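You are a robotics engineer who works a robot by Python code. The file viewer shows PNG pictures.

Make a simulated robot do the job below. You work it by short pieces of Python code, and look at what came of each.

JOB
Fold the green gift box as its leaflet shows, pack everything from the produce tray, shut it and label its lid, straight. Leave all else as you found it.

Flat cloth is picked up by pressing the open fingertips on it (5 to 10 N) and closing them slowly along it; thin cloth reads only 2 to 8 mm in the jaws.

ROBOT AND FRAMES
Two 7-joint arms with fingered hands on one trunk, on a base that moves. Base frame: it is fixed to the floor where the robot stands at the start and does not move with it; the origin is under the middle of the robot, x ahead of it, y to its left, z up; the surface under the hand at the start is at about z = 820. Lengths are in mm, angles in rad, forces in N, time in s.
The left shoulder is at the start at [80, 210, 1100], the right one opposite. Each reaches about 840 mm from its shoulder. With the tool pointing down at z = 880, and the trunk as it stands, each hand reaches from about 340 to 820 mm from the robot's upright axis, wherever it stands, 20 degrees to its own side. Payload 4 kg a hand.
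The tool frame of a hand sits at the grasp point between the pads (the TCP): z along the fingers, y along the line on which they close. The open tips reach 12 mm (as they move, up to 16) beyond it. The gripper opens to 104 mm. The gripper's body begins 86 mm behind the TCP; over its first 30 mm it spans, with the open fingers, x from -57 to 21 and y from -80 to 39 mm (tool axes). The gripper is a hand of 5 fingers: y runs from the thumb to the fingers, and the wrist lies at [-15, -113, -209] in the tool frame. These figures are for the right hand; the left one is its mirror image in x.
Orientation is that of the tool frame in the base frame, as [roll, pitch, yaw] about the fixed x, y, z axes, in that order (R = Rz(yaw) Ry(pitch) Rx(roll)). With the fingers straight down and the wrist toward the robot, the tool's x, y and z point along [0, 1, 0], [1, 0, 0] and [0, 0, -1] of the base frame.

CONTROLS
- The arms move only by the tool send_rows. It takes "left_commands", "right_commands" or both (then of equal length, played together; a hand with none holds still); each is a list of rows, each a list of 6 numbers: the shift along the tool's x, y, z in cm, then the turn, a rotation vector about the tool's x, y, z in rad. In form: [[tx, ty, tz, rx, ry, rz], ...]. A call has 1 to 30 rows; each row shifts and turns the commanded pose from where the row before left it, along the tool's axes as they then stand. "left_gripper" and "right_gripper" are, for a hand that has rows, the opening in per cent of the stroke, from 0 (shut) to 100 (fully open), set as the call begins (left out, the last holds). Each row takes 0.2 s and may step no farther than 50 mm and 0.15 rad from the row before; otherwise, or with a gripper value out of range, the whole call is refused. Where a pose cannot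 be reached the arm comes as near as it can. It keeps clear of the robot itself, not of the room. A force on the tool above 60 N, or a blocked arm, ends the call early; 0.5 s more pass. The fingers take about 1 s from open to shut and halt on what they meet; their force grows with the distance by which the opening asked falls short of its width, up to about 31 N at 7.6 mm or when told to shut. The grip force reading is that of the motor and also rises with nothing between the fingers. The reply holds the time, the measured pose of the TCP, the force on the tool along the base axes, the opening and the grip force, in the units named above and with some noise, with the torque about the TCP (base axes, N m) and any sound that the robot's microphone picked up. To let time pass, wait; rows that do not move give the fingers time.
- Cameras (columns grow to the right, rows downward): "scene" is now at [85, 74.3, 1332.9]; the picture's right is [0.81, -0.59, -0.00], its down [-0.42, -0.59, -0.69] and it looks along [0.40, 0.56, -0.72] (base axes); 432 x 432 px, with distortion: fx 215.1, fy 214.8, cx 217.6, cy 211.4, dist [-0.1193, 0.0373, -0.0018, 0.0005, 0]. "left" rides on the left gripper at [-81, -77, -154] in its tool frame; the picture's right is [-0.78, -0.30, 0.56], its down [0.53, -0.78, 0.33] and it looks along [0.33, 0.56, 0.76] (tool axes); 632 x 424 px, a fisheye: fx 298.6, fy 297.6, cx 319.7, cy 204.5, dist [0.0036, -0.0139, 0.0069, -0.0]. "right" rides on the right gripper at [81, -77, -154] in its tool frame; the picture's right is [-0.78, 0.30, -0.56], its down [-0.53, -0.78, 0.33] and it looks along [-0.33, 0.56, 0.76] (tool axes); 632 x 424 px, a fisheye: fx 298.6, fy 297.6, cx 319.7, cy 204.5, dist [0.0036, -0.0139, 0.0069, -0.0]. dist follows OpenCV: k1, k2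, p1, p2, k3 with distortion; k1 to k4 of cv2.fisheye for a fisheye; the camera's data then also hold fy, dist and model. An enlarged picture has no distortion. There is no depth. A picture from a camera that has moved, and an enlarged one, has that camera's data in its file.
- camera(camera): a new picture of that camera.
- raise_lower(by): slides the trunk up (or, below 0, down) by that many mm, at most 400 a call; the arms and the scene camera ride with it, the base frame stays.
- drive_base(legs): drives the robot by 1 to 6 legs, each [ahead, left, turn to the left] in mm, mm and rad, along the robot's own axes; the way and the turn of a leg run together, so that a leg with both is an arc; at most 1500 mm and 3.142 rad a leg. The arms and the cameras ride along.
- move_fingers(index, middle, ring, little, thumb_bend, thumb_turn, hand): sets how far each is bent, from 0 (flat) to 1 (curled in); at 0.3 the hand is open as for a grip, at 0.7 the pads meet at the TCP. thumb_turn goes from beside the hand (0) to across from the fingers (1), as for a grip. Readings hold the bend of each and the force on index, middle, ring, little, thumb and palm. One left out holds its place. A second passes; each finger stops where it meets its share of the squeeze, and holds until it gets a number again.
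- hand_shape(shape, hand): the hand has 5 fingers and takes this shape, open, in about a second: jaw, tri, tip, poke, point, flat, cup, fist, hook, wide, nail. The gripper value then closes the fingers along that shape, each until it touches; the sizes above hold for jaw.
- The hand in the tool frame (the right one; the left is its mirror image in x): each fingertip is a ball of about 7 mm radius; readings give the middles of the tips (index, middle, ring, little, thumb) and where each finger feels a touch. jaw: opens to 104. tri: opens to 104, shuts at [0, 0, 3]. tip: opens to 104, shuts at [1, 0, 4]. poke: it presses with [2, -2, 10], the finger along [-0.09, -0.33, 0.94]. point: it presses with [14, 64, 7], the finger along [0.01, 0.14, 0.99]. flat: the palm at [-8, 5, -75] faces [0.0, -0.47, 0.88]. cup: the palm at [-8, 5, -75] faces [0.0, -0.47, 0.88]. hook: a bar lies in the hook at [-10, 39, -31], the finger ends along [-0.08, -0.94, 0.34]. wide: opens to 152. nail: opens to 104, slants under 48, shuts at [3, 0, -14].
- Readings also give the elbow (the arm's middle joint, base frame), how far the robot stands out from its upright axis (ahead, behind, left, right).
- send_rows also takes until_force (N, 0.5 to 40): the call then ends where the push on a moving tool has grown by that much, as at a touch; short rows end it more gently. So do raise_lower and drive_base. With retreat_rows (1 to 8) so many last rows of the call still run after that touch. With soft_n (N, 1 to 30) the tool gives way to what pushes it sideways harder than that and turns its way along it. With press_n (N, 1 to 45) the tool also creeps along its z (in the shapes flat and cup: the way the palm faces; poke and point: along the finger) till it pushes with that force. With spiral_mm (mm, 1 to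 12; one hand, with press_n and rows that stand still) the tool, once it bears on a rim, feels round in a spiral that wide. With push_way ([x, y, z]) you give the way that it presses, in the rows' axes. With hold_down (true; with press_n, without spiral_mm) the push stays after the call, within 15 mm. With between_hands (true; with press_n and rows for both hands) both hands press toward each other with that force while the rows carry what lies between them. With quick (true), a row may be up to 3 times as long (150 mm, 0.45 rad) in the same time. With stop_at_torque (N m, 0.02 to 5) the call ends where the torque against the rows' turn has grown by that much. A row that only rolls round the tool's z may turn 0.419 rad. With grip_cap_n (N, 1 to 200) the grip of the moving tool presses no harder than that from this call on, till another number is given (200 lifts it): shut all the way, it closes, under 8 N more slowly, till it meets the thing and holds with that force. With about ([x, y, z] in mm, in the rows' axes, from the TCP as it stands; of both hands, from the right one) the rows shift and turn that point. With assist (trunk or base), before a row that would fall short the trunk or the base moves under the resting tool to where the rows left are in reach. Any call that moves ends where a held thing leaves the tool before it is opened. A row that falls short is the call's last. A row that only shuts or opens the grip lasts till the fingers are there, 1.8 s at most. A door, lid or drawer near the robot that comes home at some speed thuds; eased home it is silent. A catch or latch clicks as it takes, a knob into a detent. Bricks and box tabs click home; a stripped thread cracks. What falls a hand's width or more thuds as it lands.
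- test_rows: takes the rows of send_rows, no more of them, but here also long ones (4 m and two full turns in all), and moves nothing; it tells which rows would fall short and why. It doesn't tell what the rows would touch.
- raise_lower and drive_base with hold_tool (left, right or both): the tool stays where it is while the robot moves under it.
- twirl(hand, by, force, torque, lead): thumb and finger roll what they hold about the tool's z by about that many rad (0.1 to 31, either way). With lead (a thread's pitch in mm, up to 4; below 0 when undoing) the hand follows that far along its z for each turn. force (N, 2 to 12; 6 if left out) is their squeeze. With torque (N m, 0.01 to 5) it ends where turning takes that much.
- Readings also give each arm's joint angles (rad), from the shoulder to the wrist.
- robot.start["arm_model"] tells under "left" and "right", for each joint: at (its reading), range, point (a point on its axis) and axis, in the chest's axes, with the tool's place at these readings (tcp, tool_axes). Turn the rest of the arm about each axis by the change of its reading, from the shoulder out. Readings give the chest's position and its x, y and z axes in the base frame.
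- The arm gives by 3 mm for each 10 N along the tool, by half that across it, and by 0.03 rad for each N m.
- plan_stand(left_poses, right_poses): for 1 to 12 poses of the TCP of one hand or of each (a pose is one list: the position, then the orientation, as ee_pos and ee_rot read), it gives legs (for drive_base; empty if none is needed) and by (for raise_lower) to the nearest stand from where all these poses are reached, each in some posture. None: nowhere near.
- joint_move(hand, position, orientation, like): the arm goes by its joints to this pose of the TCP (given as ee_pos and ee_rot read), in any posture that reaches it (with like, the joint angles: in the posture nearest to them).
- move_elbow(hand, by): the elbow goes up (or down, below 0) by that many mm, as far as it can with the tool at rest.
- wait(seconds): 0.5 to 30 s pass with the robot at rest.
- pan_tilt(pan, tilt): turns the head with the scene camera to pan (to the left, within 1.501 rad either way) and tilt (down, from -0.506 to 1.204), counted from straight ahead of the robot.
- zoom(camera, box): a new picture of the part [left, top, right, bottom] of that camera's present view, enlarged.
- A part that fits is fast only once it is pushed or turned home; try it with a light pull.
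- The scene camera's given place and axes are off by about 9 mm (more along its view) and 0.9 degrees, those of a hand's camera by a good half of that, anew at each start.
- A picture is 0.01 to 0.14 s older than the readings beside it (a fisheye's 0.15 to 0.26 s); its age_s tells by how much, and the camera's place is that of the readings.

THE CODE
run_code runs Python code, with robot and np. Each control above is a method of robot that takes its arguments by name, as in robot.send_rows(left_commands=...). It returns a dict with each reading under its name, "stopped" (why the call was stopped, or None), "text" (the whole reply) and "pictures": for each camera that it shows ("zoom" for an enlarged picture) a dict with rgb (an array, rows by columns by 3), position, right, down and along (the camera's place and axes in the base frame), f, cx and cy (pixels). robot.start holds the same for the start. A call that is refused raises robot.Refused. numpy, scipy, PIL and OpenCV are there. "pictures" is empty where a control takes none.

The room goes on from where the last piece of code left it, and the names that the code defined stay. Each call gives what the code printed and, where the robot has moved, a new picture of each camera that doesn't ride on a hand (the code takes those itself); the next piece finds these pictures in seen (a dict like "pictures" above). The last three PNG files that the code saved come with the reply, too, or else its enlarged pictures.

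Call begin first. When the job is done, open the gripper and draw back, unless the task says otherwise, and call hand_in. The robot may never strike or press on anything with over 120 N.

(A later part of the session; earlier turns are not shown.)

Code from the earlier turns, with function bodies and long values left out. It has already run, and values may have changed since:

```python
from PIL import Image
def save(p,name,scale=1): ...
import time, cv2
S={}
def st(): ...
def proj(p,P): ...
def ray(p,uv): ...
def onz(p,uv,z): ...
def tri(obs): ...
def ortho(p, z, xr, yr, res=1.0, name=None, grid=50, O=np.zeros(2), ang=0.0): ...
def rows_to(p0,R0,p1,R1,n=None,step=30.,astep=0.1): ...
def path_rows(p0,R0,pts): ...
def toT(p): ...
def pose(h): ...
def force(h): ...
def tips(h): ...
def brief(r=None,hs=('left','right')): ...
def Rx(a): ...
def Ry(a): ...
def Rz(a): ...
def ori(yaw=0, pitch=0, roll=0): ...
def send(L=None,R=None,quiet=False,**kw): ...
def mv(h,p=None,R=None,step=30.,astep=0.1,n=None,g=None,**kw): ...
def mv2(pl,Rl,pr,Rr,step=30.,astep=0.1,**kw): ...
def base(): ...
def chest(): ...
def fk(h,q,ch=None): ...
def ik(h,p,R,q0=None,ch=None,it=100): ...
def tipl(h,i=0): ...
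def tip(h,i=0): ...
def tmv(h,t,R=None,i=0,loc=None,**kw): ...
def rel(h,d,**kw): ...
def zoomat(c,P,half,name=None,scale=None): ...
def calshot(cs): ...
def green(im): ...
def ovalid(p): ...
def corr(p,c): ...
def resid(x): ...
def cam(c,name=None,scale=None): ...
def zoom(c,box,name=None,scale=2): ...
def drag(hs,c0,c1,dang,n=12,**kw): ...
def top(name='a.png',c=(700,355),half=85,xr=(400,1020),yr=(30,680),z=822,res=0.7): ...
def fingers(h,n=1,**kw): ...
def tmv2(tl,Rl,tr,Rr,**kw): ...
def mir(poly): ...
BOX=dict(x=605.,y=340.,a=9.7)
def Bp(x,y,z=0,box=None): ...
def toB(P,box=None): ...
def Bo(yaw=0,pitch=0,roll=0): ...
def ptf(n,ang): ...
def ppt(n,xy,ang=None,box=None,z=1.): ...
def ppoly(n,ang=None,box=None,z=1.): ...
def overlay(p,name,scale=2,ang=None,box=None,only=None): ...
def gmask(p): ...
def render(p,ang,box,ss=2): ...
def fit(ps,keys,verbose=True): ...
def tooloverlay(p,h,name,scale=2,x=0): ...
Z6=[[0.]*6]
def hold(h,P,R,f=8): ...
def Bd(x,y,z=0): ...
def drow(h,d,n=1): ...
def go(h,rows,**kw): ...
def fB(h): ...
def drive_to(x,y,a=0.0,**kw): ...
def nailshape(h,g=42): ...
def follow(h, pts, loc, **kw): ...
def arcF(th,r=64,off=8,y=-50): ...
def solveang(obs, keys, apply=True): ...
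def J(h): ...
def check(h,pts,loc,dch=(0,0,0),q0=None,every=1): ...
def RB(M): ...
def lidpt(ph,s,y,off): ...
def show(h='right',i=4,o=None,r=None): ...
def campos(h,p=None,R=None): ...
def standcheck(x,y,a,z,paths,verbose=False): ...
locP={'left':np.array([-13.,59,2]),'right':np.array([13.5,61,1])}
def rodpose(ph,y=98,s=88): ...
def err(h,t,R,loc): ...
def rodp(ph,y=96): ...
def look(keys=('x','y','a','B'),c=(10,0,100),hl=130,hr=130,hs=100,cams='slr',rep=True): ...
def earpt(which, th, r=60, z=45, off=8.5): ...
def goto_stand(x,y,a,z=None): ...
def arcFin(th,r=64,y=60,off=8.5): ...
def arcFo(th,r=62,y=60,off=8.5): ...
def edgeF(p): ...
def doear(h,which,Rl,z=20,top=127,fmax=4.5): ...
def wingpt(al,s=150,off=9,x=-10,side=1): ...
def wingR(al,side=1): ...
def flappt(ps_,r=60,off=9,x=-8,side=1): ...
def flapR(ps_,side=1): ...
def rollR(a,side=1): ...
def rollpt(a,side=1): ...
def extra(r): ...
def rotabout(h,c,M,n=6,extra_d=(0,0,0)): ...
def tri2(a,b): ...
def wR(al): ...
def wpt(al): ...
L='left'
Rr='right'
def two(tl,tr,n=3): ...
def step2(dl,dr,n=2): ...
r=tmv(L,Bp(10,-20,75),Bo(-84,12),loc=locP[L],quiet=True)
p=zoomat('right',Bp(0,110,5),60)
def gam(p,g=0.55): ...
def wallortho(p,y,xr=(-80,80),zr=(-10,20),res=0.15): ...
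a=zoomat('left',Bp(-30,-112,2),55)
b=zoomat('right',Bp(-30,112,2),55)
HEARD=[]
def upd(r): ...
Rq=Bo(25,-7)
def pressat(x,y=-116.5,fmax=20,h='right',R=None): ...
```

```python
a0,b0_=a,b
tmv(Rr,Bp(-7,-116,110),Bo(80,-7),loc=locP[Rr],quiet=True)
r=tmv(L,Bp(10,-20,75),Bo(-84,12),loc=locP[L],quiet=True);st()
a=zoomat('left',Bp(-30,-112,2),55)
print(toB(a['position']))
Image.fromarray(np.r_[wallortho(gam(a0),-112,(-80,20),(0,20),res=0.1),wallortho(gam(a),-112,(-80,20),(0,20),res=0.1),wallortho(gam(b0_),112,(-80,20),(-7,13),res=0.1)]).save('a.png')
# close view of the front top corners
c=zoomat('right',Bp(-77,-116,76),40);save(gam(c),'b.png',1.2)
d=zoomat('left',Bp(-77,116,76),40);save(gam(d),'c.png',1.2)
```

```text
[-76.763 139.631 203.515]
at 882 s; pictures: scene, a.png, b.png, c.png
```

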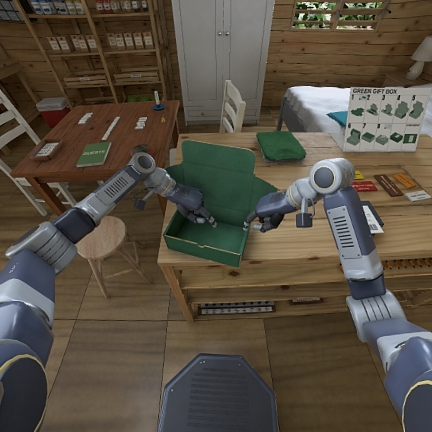

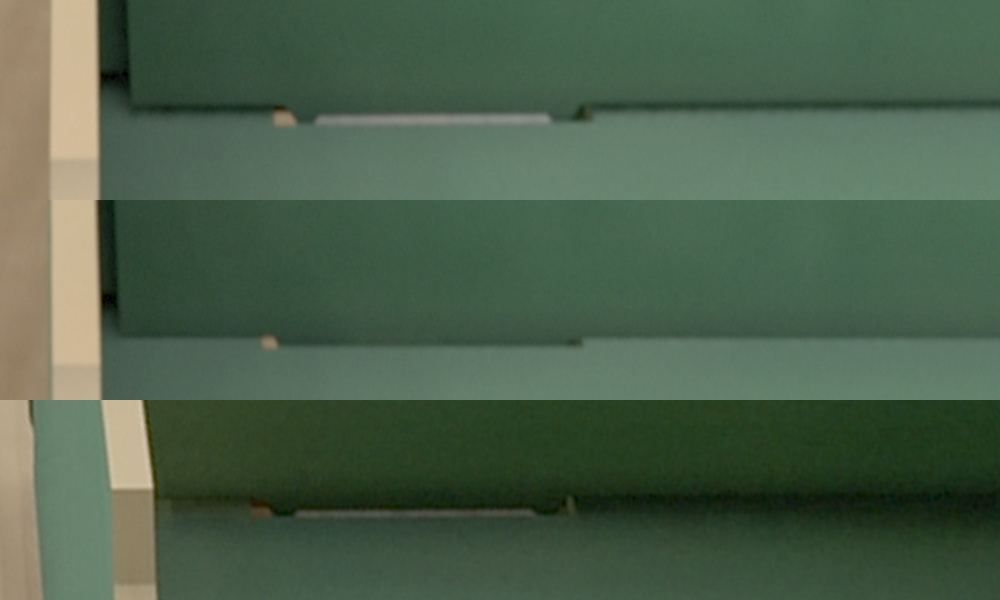

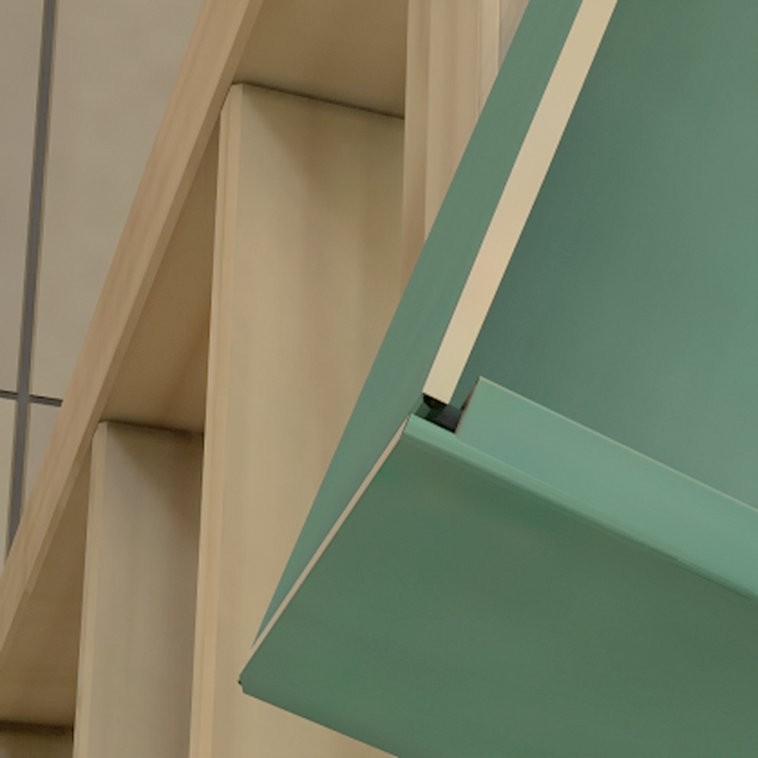

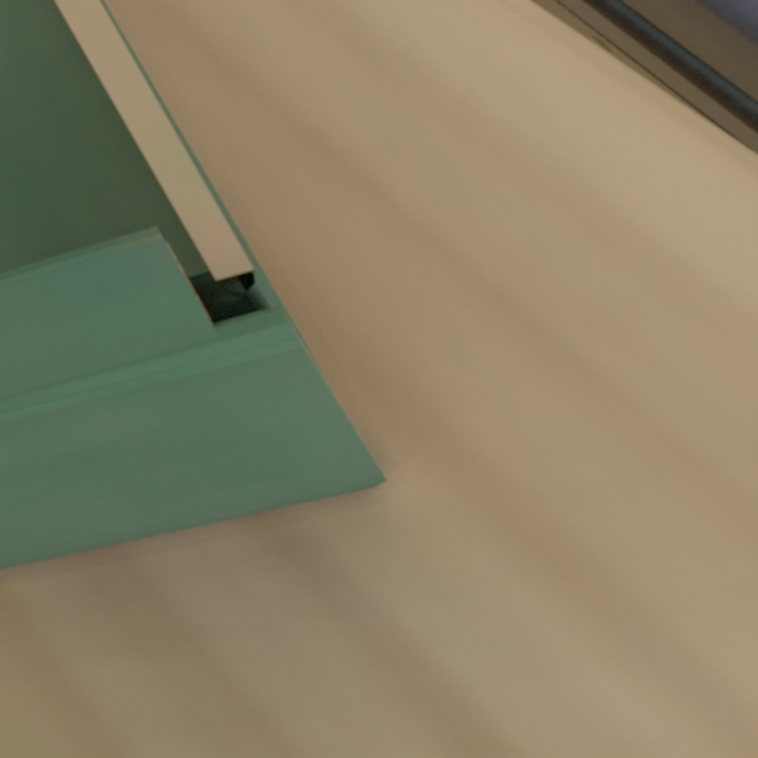

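```python
tmv(L,Bp(-5,100,125),Bo(-50,-7),loc=locP[L],quiet=True)
tmv(Rr,Bp(-22,20,110),Bo(80,-5),loc=locP[Rr],quiet=True)
hold(Rr,Bp(-22,20,9),Bo(80,-5),8)
ps=look(('x','y','a','B'),cams='s',c=(0,0,90),hs=80)
pressat(35,115,20,'left',Bo(-25,-7))
pressat(-32,115.5,20,'left',Bo(-25,-7))
tmv(L,Bp(-7,116,130),Bo(-70,-7),loc=locP[L],quiet=True)
r=tmv(Rr,Bp(10,20,75),Bo(84,12),loc=locP[Rr],quiet=True);st()
b=zoomat('right',Bp(-30,112,2),55);print(toB(b['position']))
Image.fromarray(np.r_[wallortho(gam(b0_),112,(-80,20),(-7,13),res=0.1),wallortho(gam(b),112,(-80,20),(-7,13),res=0.1)]).save('b.png')
c=zoomat('right',Bp(0,112,25),110);save(gam(c,0.7),'c.png',1.5)
```

```text
hold right [-20.2  21.2   9.1] [-0.1 -3.3  8.6] [8.0, 0.1, 0.1, 0.1, 0.1, 0.0] None
{'x': 509.8, 'y': 482.9, 'a': -18.3} {'B': 85.9}
[ 30.3 115.3  88.7] [-0.3  0.6 -0.2] [0.0, 0.1, 0.1, 0.0, 0.0, 0.1] | [-21.3  19.9   9.7] [ 0.4 -2.1  6.9] None
[ 33.9 114.8  85.9] [-6.5  1.9 20.6] [21.1, 0.0, 0.1, 0.1, 0.0, 0.0] | [-21.9  20.9   8.9] [ 1.7 -0.6  7.5] None
[-33.2 117.3  88. ] [-0.8 -0.1  0.7] [0.4, 0.1, 0.1, 0.0, 0.0, 0.1] | [-20.   22.2   9.5] [ 0.5 -1.3  8. ] None
[-32.1 114.4  86.5] [-7.8  3.4 20.6] [21.1, 0.0, 0.0, 0.0, 0.0, 0.1] | [-20.5  22.1   9.1] [2.4 0.2 8.1] None
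[ -75.536 -136.822  196.424]
at 917 s; pictures: scene, a.png, b.png, c.png
```

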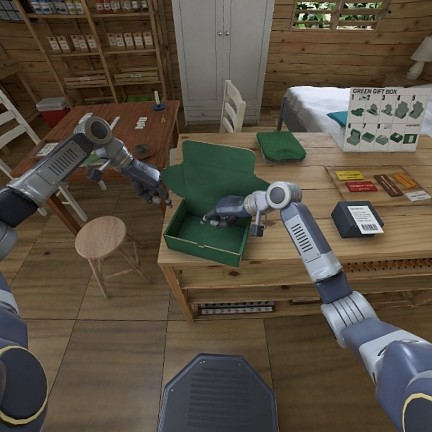

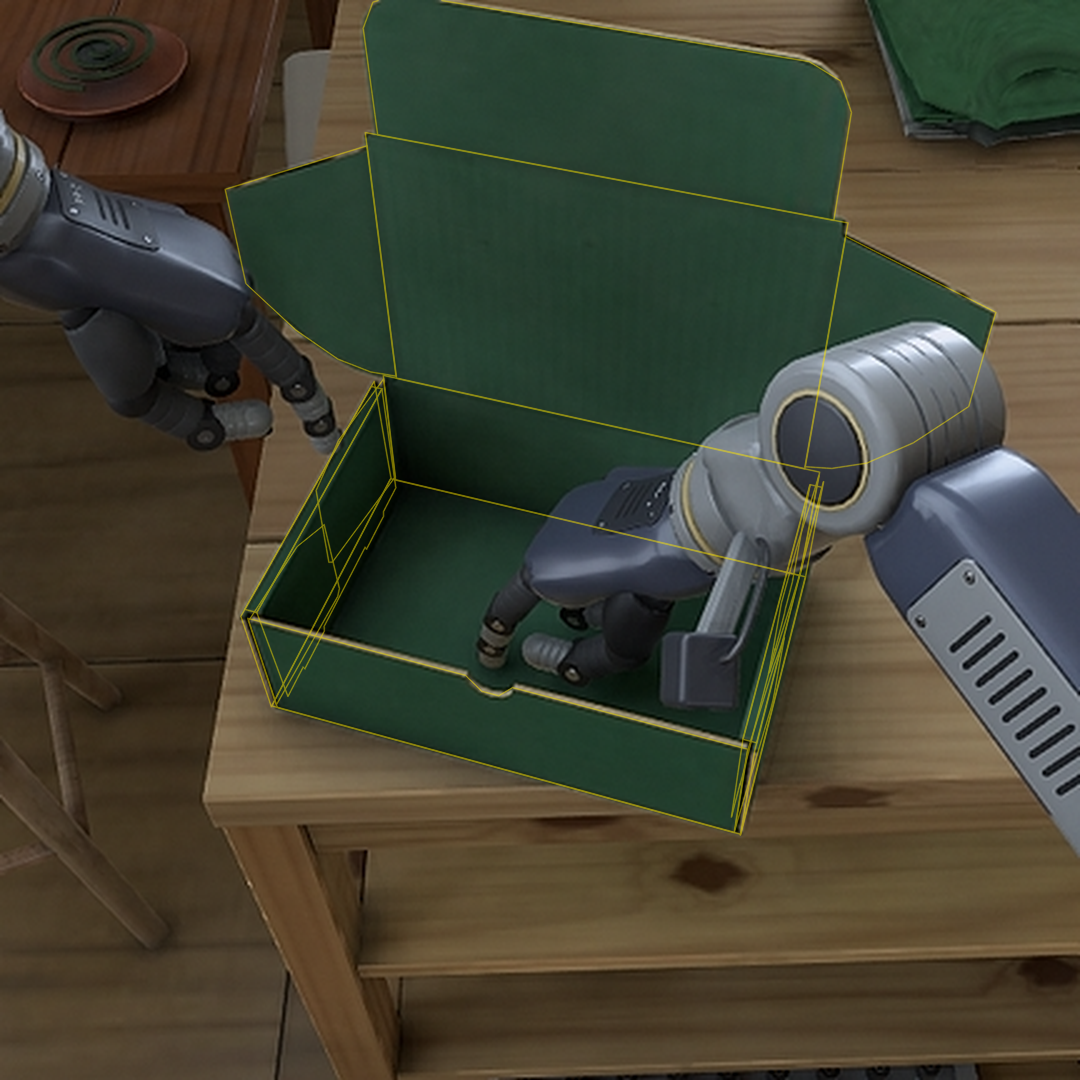

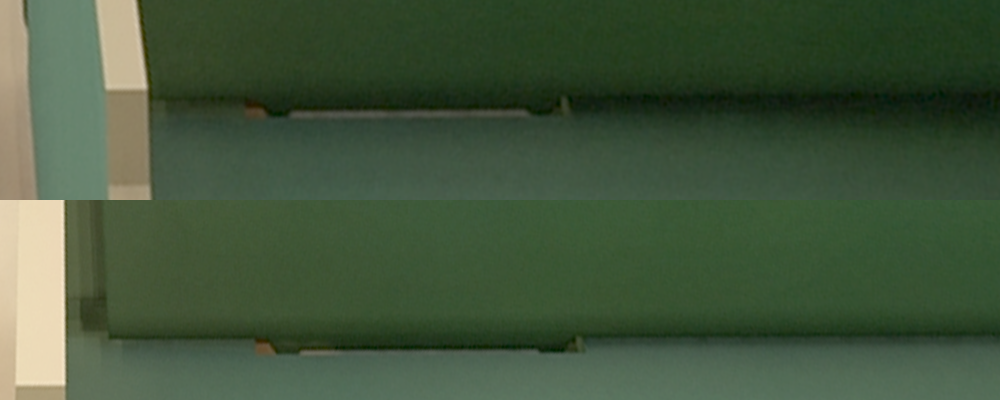

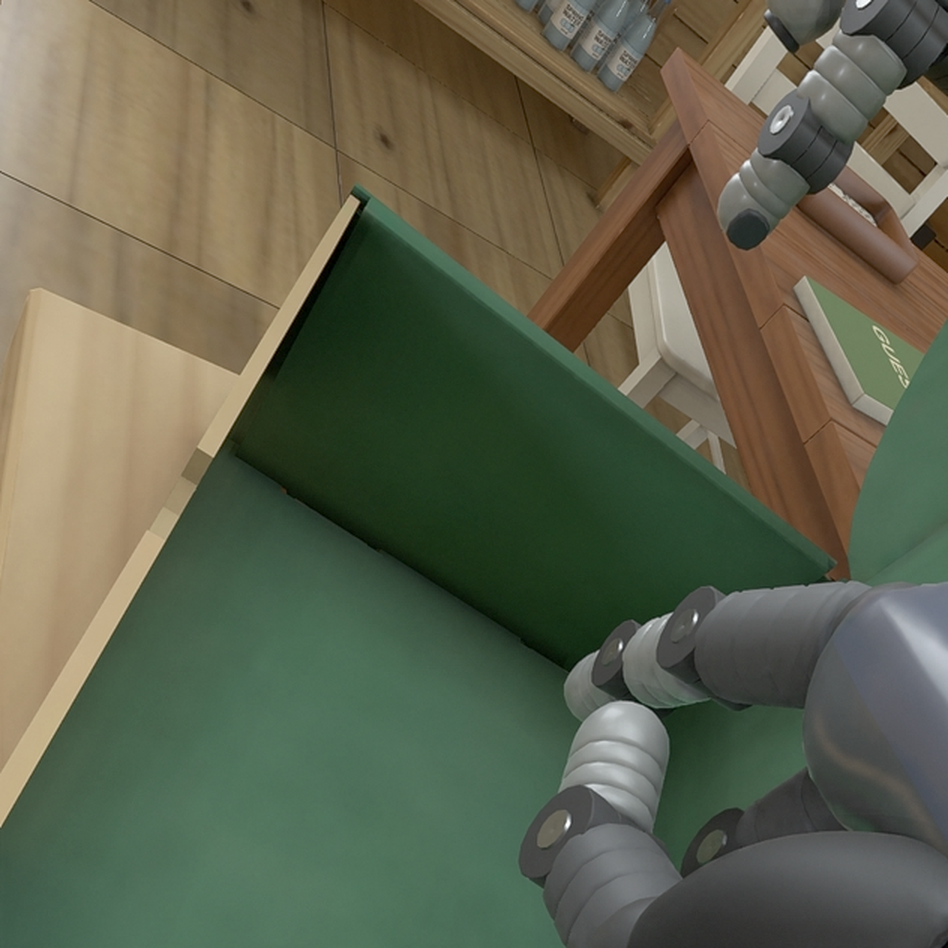

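```python
follow(Rr,[(Bp(0,0,115),Bo(80,5)),(Bp(0,-150,115),Bo(75,15)),(Bp(8,-145,42),Bo(78,18))],locP[Rr],quiet=True)
follow(L,[(Bp(0,150,115),Bo(-75,15)),(Bp(8,145,42),Bo(-78,18))],locP[L],quiet=True)
ps=look(('x','y','a','B'),cams='s',c=(0,0,90),hs=80)
RL=Bo(-78,18);RRb=Bo(78,18)
mv2(Bp(8,131,42)-RL@locP[L],RL,Bp(8,-131,42)-RRb@locP[Rr],RRb,step=5,quiet=True)
for k in range(8):
    step2((0,-1.2,0),(0,1.2,0))
    if min(S['left_finger forces'][0],S['right_finger forces'][0])>3: break
J(L);J(Rr)
b0=dict(BOX);tgt=dict(x=560.,y=420.,a=0.)
def boxpath(h,b0,tgt,n=12,fr=1.0):
    p,R=pose(h);t=p+R@locP[h];tB=toB(t,b0);out=[]
    for s in np.linspace(0,1,n+1)[1:]:
        b={k:b0[k]+(tgt[k]-b0[k])*s for k in b0};out.append((Bp(*tB,box=b),Rz((b['a']-b0['a'])*fr)@R))
    return out
PL=boxpath(L,b0,tgt);PR=boxpath(Rr,b0,tgt)
check(L,PL,locP[L],every=4);check(Rr,PR,locP[Rr],every=4)
```

```text
{'x': 509.9, 'y': 482.4, 'a': -18.3} {'B': 85.8}
[  4.3 130.1  42.8] [-1.   0.2  0.6] | [   8.8 -130.2   42.6] [-0.1  0.2 -0.3] gap 260.3 0.0 0.0 None
[  3.7 129.9  43.6] [-0.  -0.4  0.6] | [   6.9 -130.1   43.3] [-0.4 -0.2 -0.9] gap 260.0 0.0 0.0 None
[  4.9 128.5  43. ] [-0.2  1.1 -0.1] | [   7.2 -126.4   42.9] [-0.  -0.7  0. ] gap 254.9 0.6 0.5 None
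[  5.8 127.6  43.3] [-0.3  1.8 -0.7] | [   6.6 -128.4   42.9] [ 0.1 -2.   0.1] gap 256.0 1.9 2.2 None
[  5.5 127.   41.7] [0.2 4.7 1. ] | [   5.7 -128.    42.3] [-0.  -3.   0.8] gap 255.0 4.4 3.9 None
left q [ 0.52  1.17 -1.2   0.34  2.03 -1.6  -1.93] elbow [ 315.  811. 1077.]
right q [ 0.69  0.36 -0.59  1.53  1.09 -1.42 -1.15] elbow [101. 184. 914.]
0 err 0 0.0 [ 0.55  1.15 -1.2   0.38  2.03 -1.57 -1.89] elbow [ 309.  813. 1073.] wrist [ 602.  826. 1006.]
4 err 0 0.0 [ 0.66  1.09 -1.22  0.62  2.   -1.42 -1.73] elbow [ 285.  833. 1056.] wrist [ 581.  813. 1006.]
8 err 0 0.0 [ 0.74  1.03 -1.25  0.81  1.95 -1.28 -1.57] elbow [ 265.  844. 1042.] wrist [ 559.  795. 1006.]
0 err 0 0.0 [ 0.68  0.41 -0.59  1.47  1.12 -1.43 -1.18] elbow [113. 175. 919.] wrist [ 398.  137. 1007.]
4 err 0 0.0 [ 0.61  0.61 -0.57  1.19  1.25 -1.46 -1.32] elbow [160. 145. 945.] wrist [ 451.  106. 1007.]
8 err 0 0.0 [ 0.52  0.82 -0.55  0.85  1.35 -1.51 -1.5 ] elbow [210. 129. 983.] wrist [ 506.   78. 1007.]
at 929 s; pictures: scene, a.png
```

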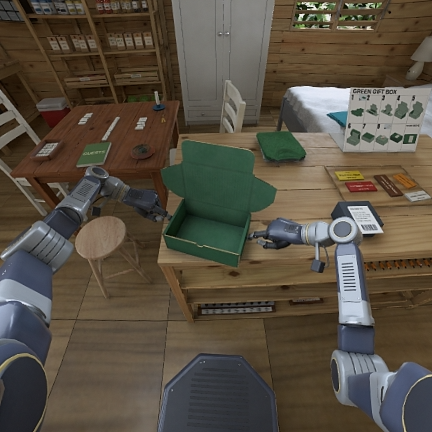

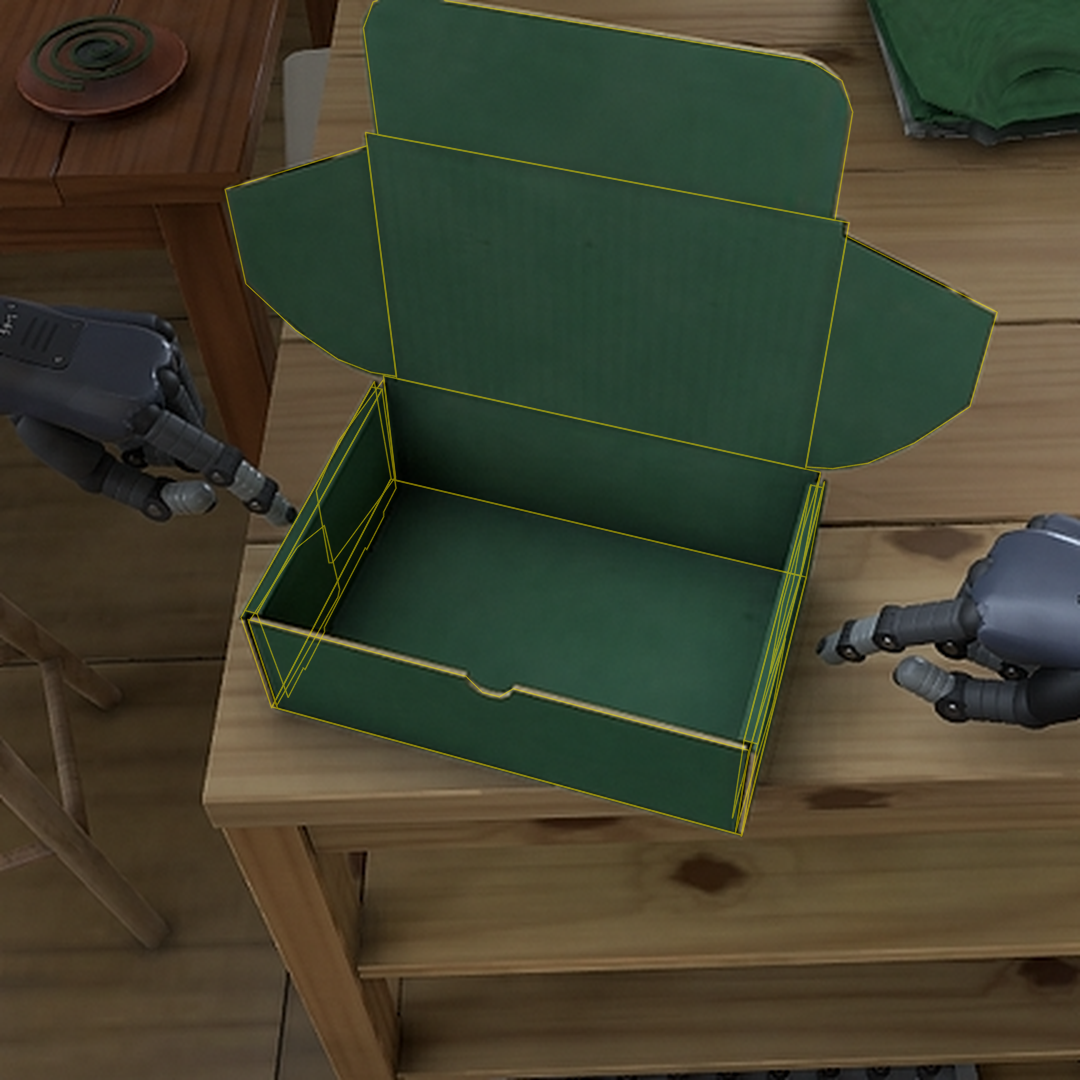

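```python
tgt=dict(x=555.,y=420.,a=0.)
PL=boxpath(L,b0,tgt,16);PR=boxpath(Rr,b0,tgt,16)
def prow(h,P): return path_rows(*pose(h),[(t-R@locP[h],R) for t,R in P])
r=send(prow(L,PL),prow(Rr,PR));BOX.update(tgt)
step2((0,6,0),(0,-6,0));step2((0,14,0),(0,-14,0))
ps=look(('x','y','a','B'),cams='s',c=(0,0,90),hs=80)
```

```text
left pos [560.  609.8 842.5] z [ 0.07 -0.3  -0.95] y [ 0.19 -0.93  0.31] F [ 0.3  7.5 -0.2] w 0.1 ff [6.9, 0.0, 0.1, 0.0, 0.1, 0.0]
right pos [565.  231.9 842.3] z [ 0.06  0.31 -0.95] y [0.2  0.93 0.32] F [ 0.7 -6.3  0.5] w 0.2 ff [6.7, 0.0, 0.0, 0.0, 0.0, 0.0]
  >> left joints allow a turn about the tool's z of: [1.222, -4.363]
  >> right joints allow a turn about the tool's z of: [3.84, -0.175]
[  3.6 125.5  46.2] [ 0.   2.1 -1.1] | [   7.  -128.7   42. ] [ 0.3 -3.3 -0.2] gap 254.2 2.5 2.4 None
[  4.5 145.9  41.4] [ 0.2  0.3 -0.3] | [   9.5 -144.6   41.4] [-0.8 -0.9 -0.1] gap 290.6 0.0 0.0 None
{'x': 555.7, 'y': 420.5, 'a': 0.6} {'B': 85.3}
at 936 s; pictures: scene, a.png
```

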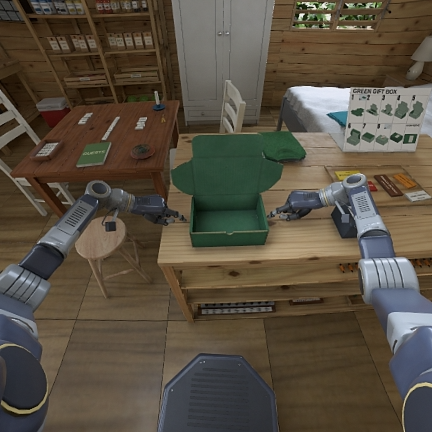

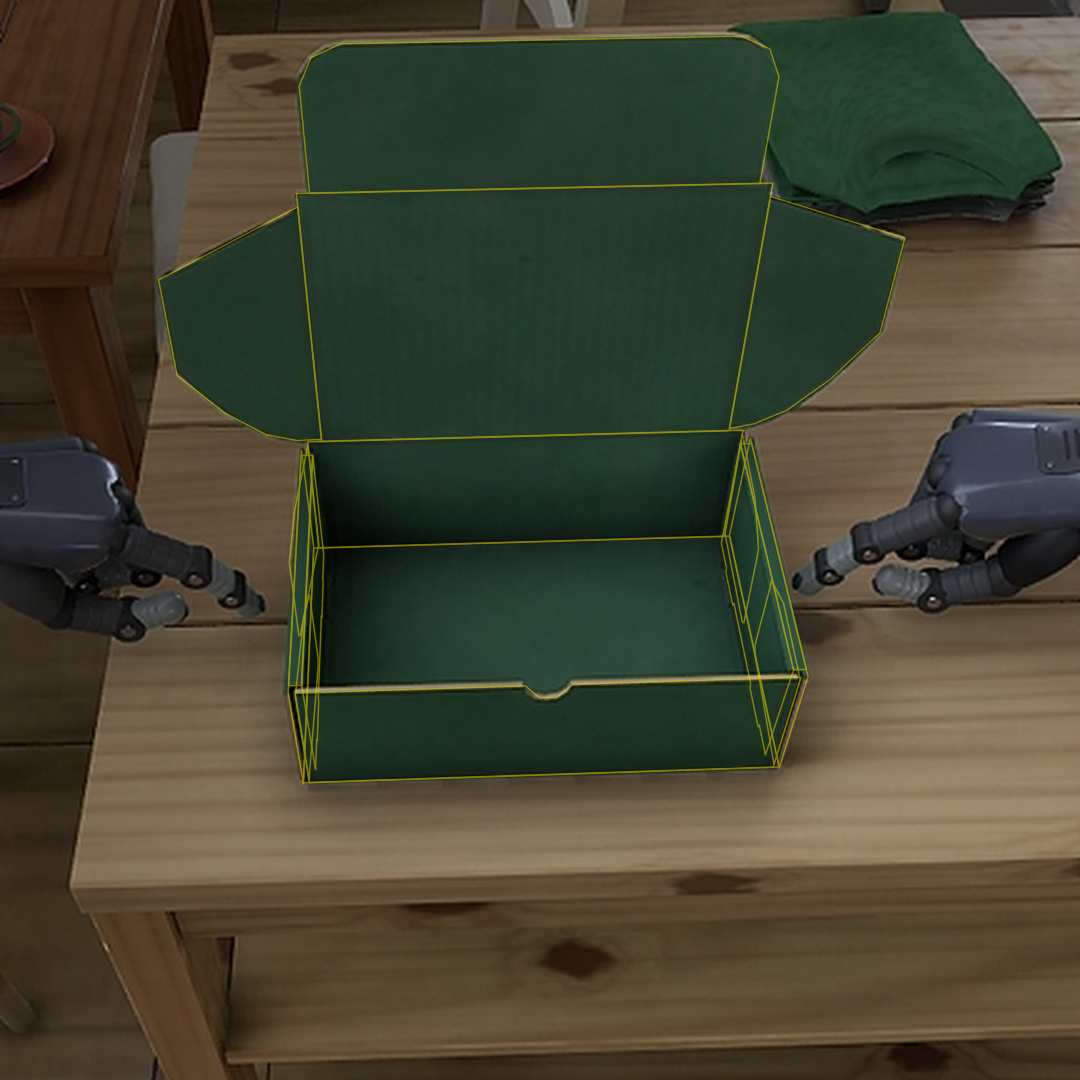

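```python
mv2(pose(L)[0]+[-60,20,170],pose(L)[1],pose(Rr)[0]+[-60,-20,170],pose(Rr)[1],quiet=True)
b,hd=base()
mv2([b[0]+340,b[1]+270,1040],ori(-25,10),[b[0]+380,b[1]-260,1040],ori(25,10),quiet=True)
upd(robot.hand_shape(shape='jaw',hand=Rr));upd(robot.hand_shape(shape='jaw',hand=L))
J(L);J(Rr)
drive_to(90,-80,0.0)
upd(robot.pan_tilt(pan=-0.2,tilt=0.85))
print(S['chest position'],base(),pose(L)[0],pose(Rr)[0])
p=cam('scene','a.png')
```

```text
left q [ 1.86  0.87 -1.    2.38  1.46 -1.61 -0.1 ] elbow [  11.  886. 1001.]
right q [ 1.08  0.69 -0.66  2.23  1.07 -1.81 -0.11] elbow [103.  87. 959.]
base (array([ 85.941, -68.891]), -0.01100000000000001) None
[106.6, -36.4, 1202.4] (array([ 85.882, -68.762]), -0.01100000000000001) [ 408.943  219.511 1041.4  ] [ 484.466 -306.834 1038.9  ]
at 950 s; pictures: scene, a.png
```

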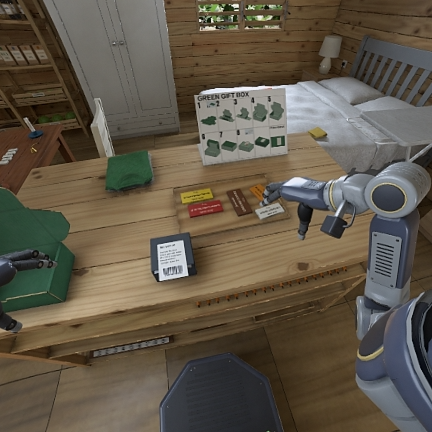

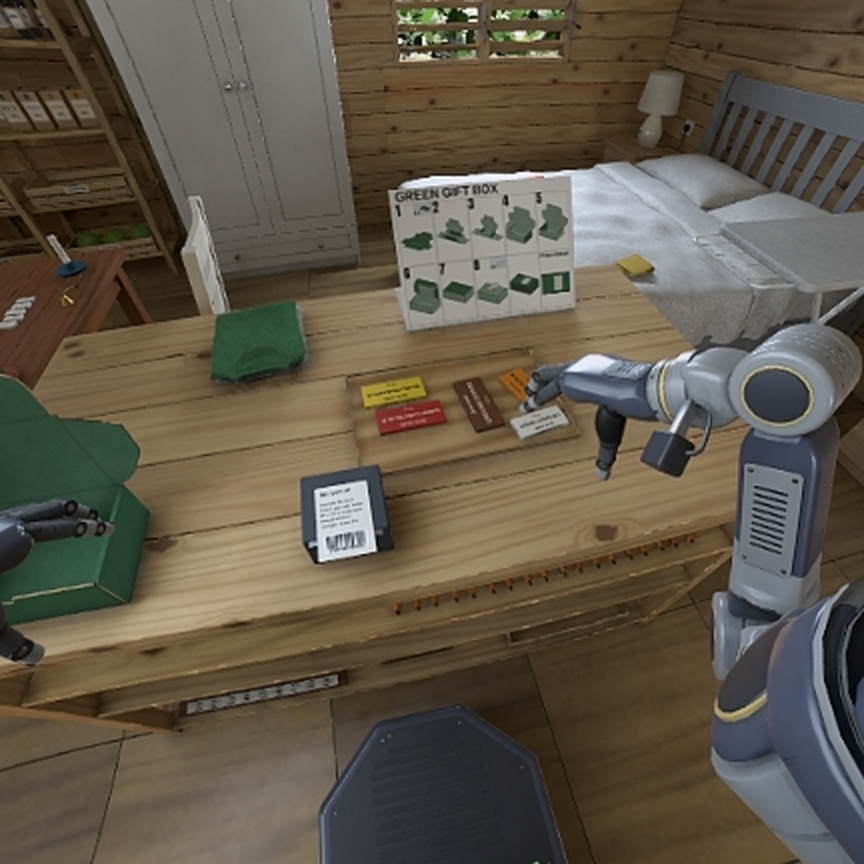

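```python
mv(Rr,[560,-480,1040],ori(0,10),quiet=True)
p1=zoomat('scene',[770,-260,830],66,'a.png',2.5)
ortho(p1,832,(610,930),(-500,-20),0.45,'b.png',50)
p=zoom('scene',[190,80,295,175],'c.png',2.5)
```

```text
at 957 s; pictures: scene, a.png, b.png, c.png
```

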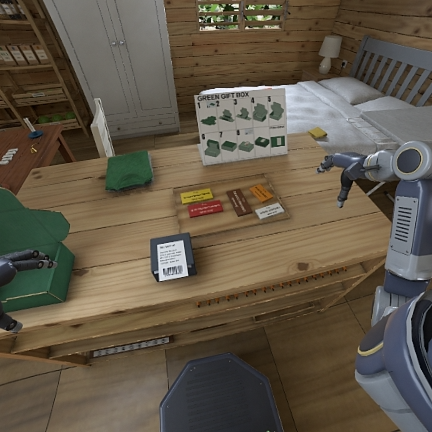

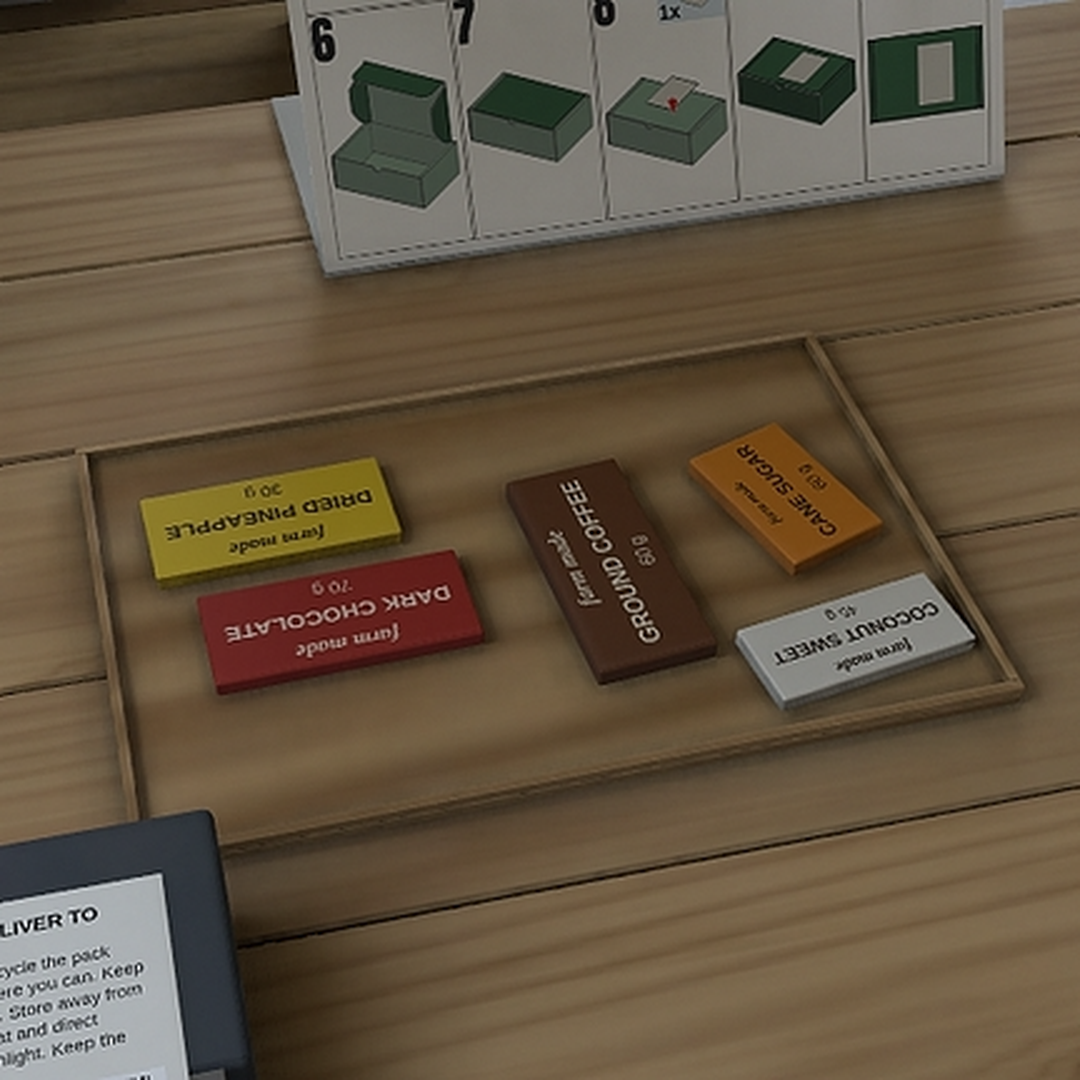

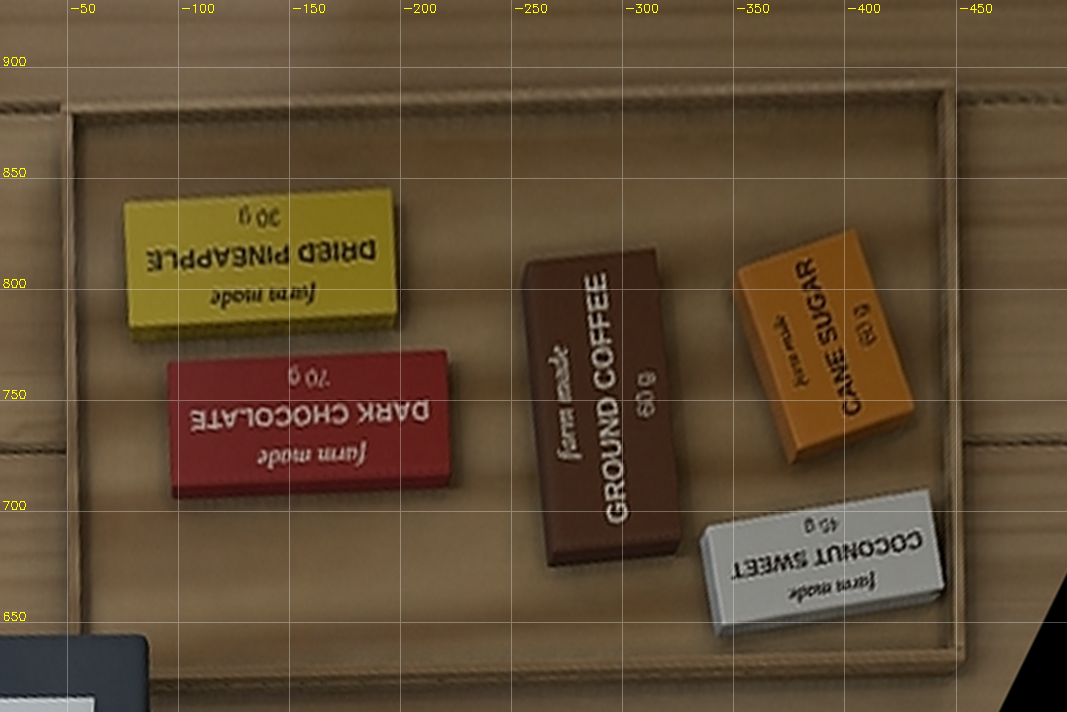

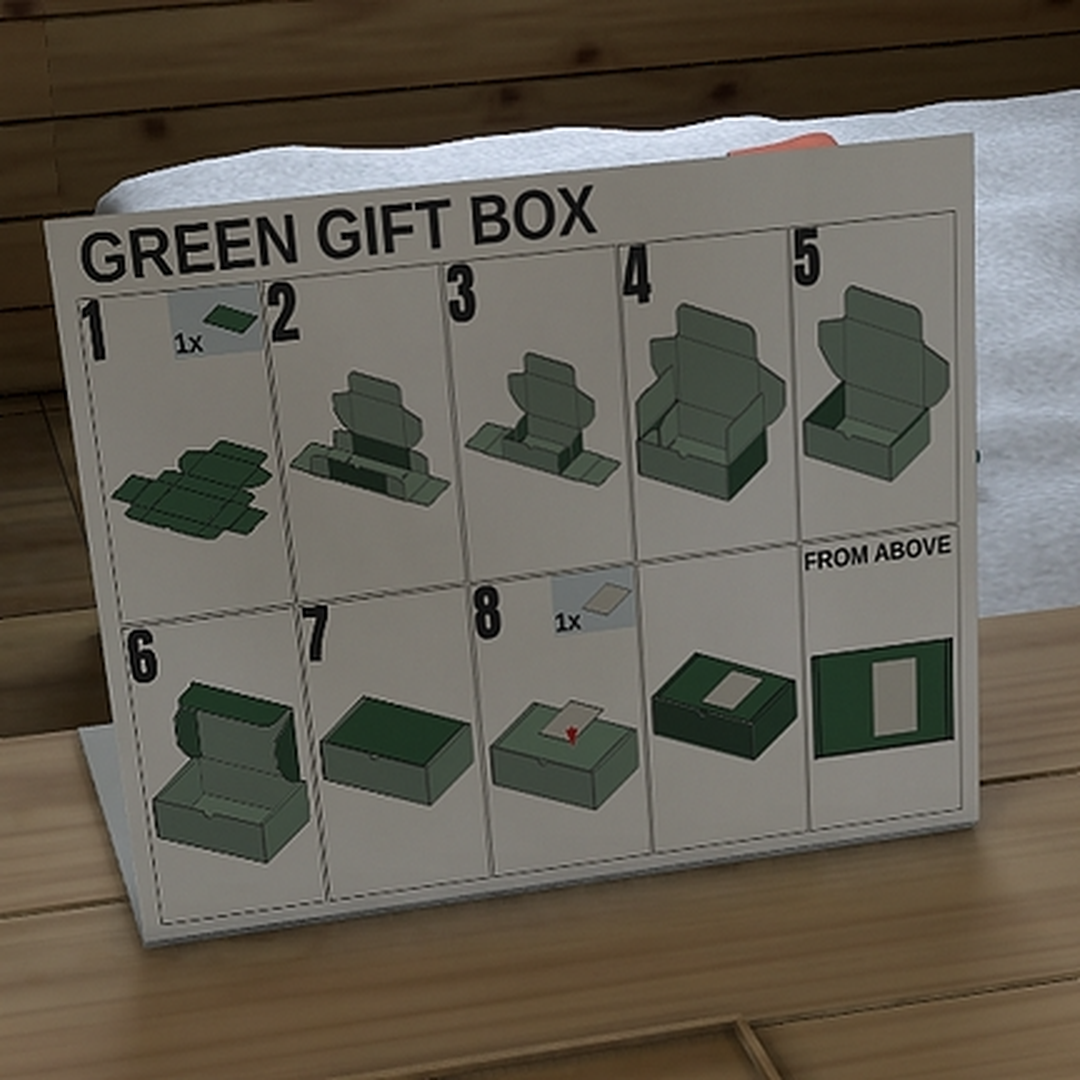

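```python
mv(Rr,[600,-400,950],ori(0,10),quiet=True);st()
p2=zoomat('right',[760,-250,830],130,'a.png',1.7)
print(p2['position'],p1['position'])
ortho(p2,832,(610,930),(-500,-20),0.45,'b.png',50)
p3=zoomat('right',[680,-320,828],50,'c.png',1.5)
print(S['stands out'] if 'stands out' in S else [k for k in S])
```

```text
[ 495.951 -316.9   1088.035] [ 208.029  -88.894 1426.581]
[590.0, 270.0, 491.0, 405.0]
at 965 s; pictures: scene, a.png, b.png, c.png
```

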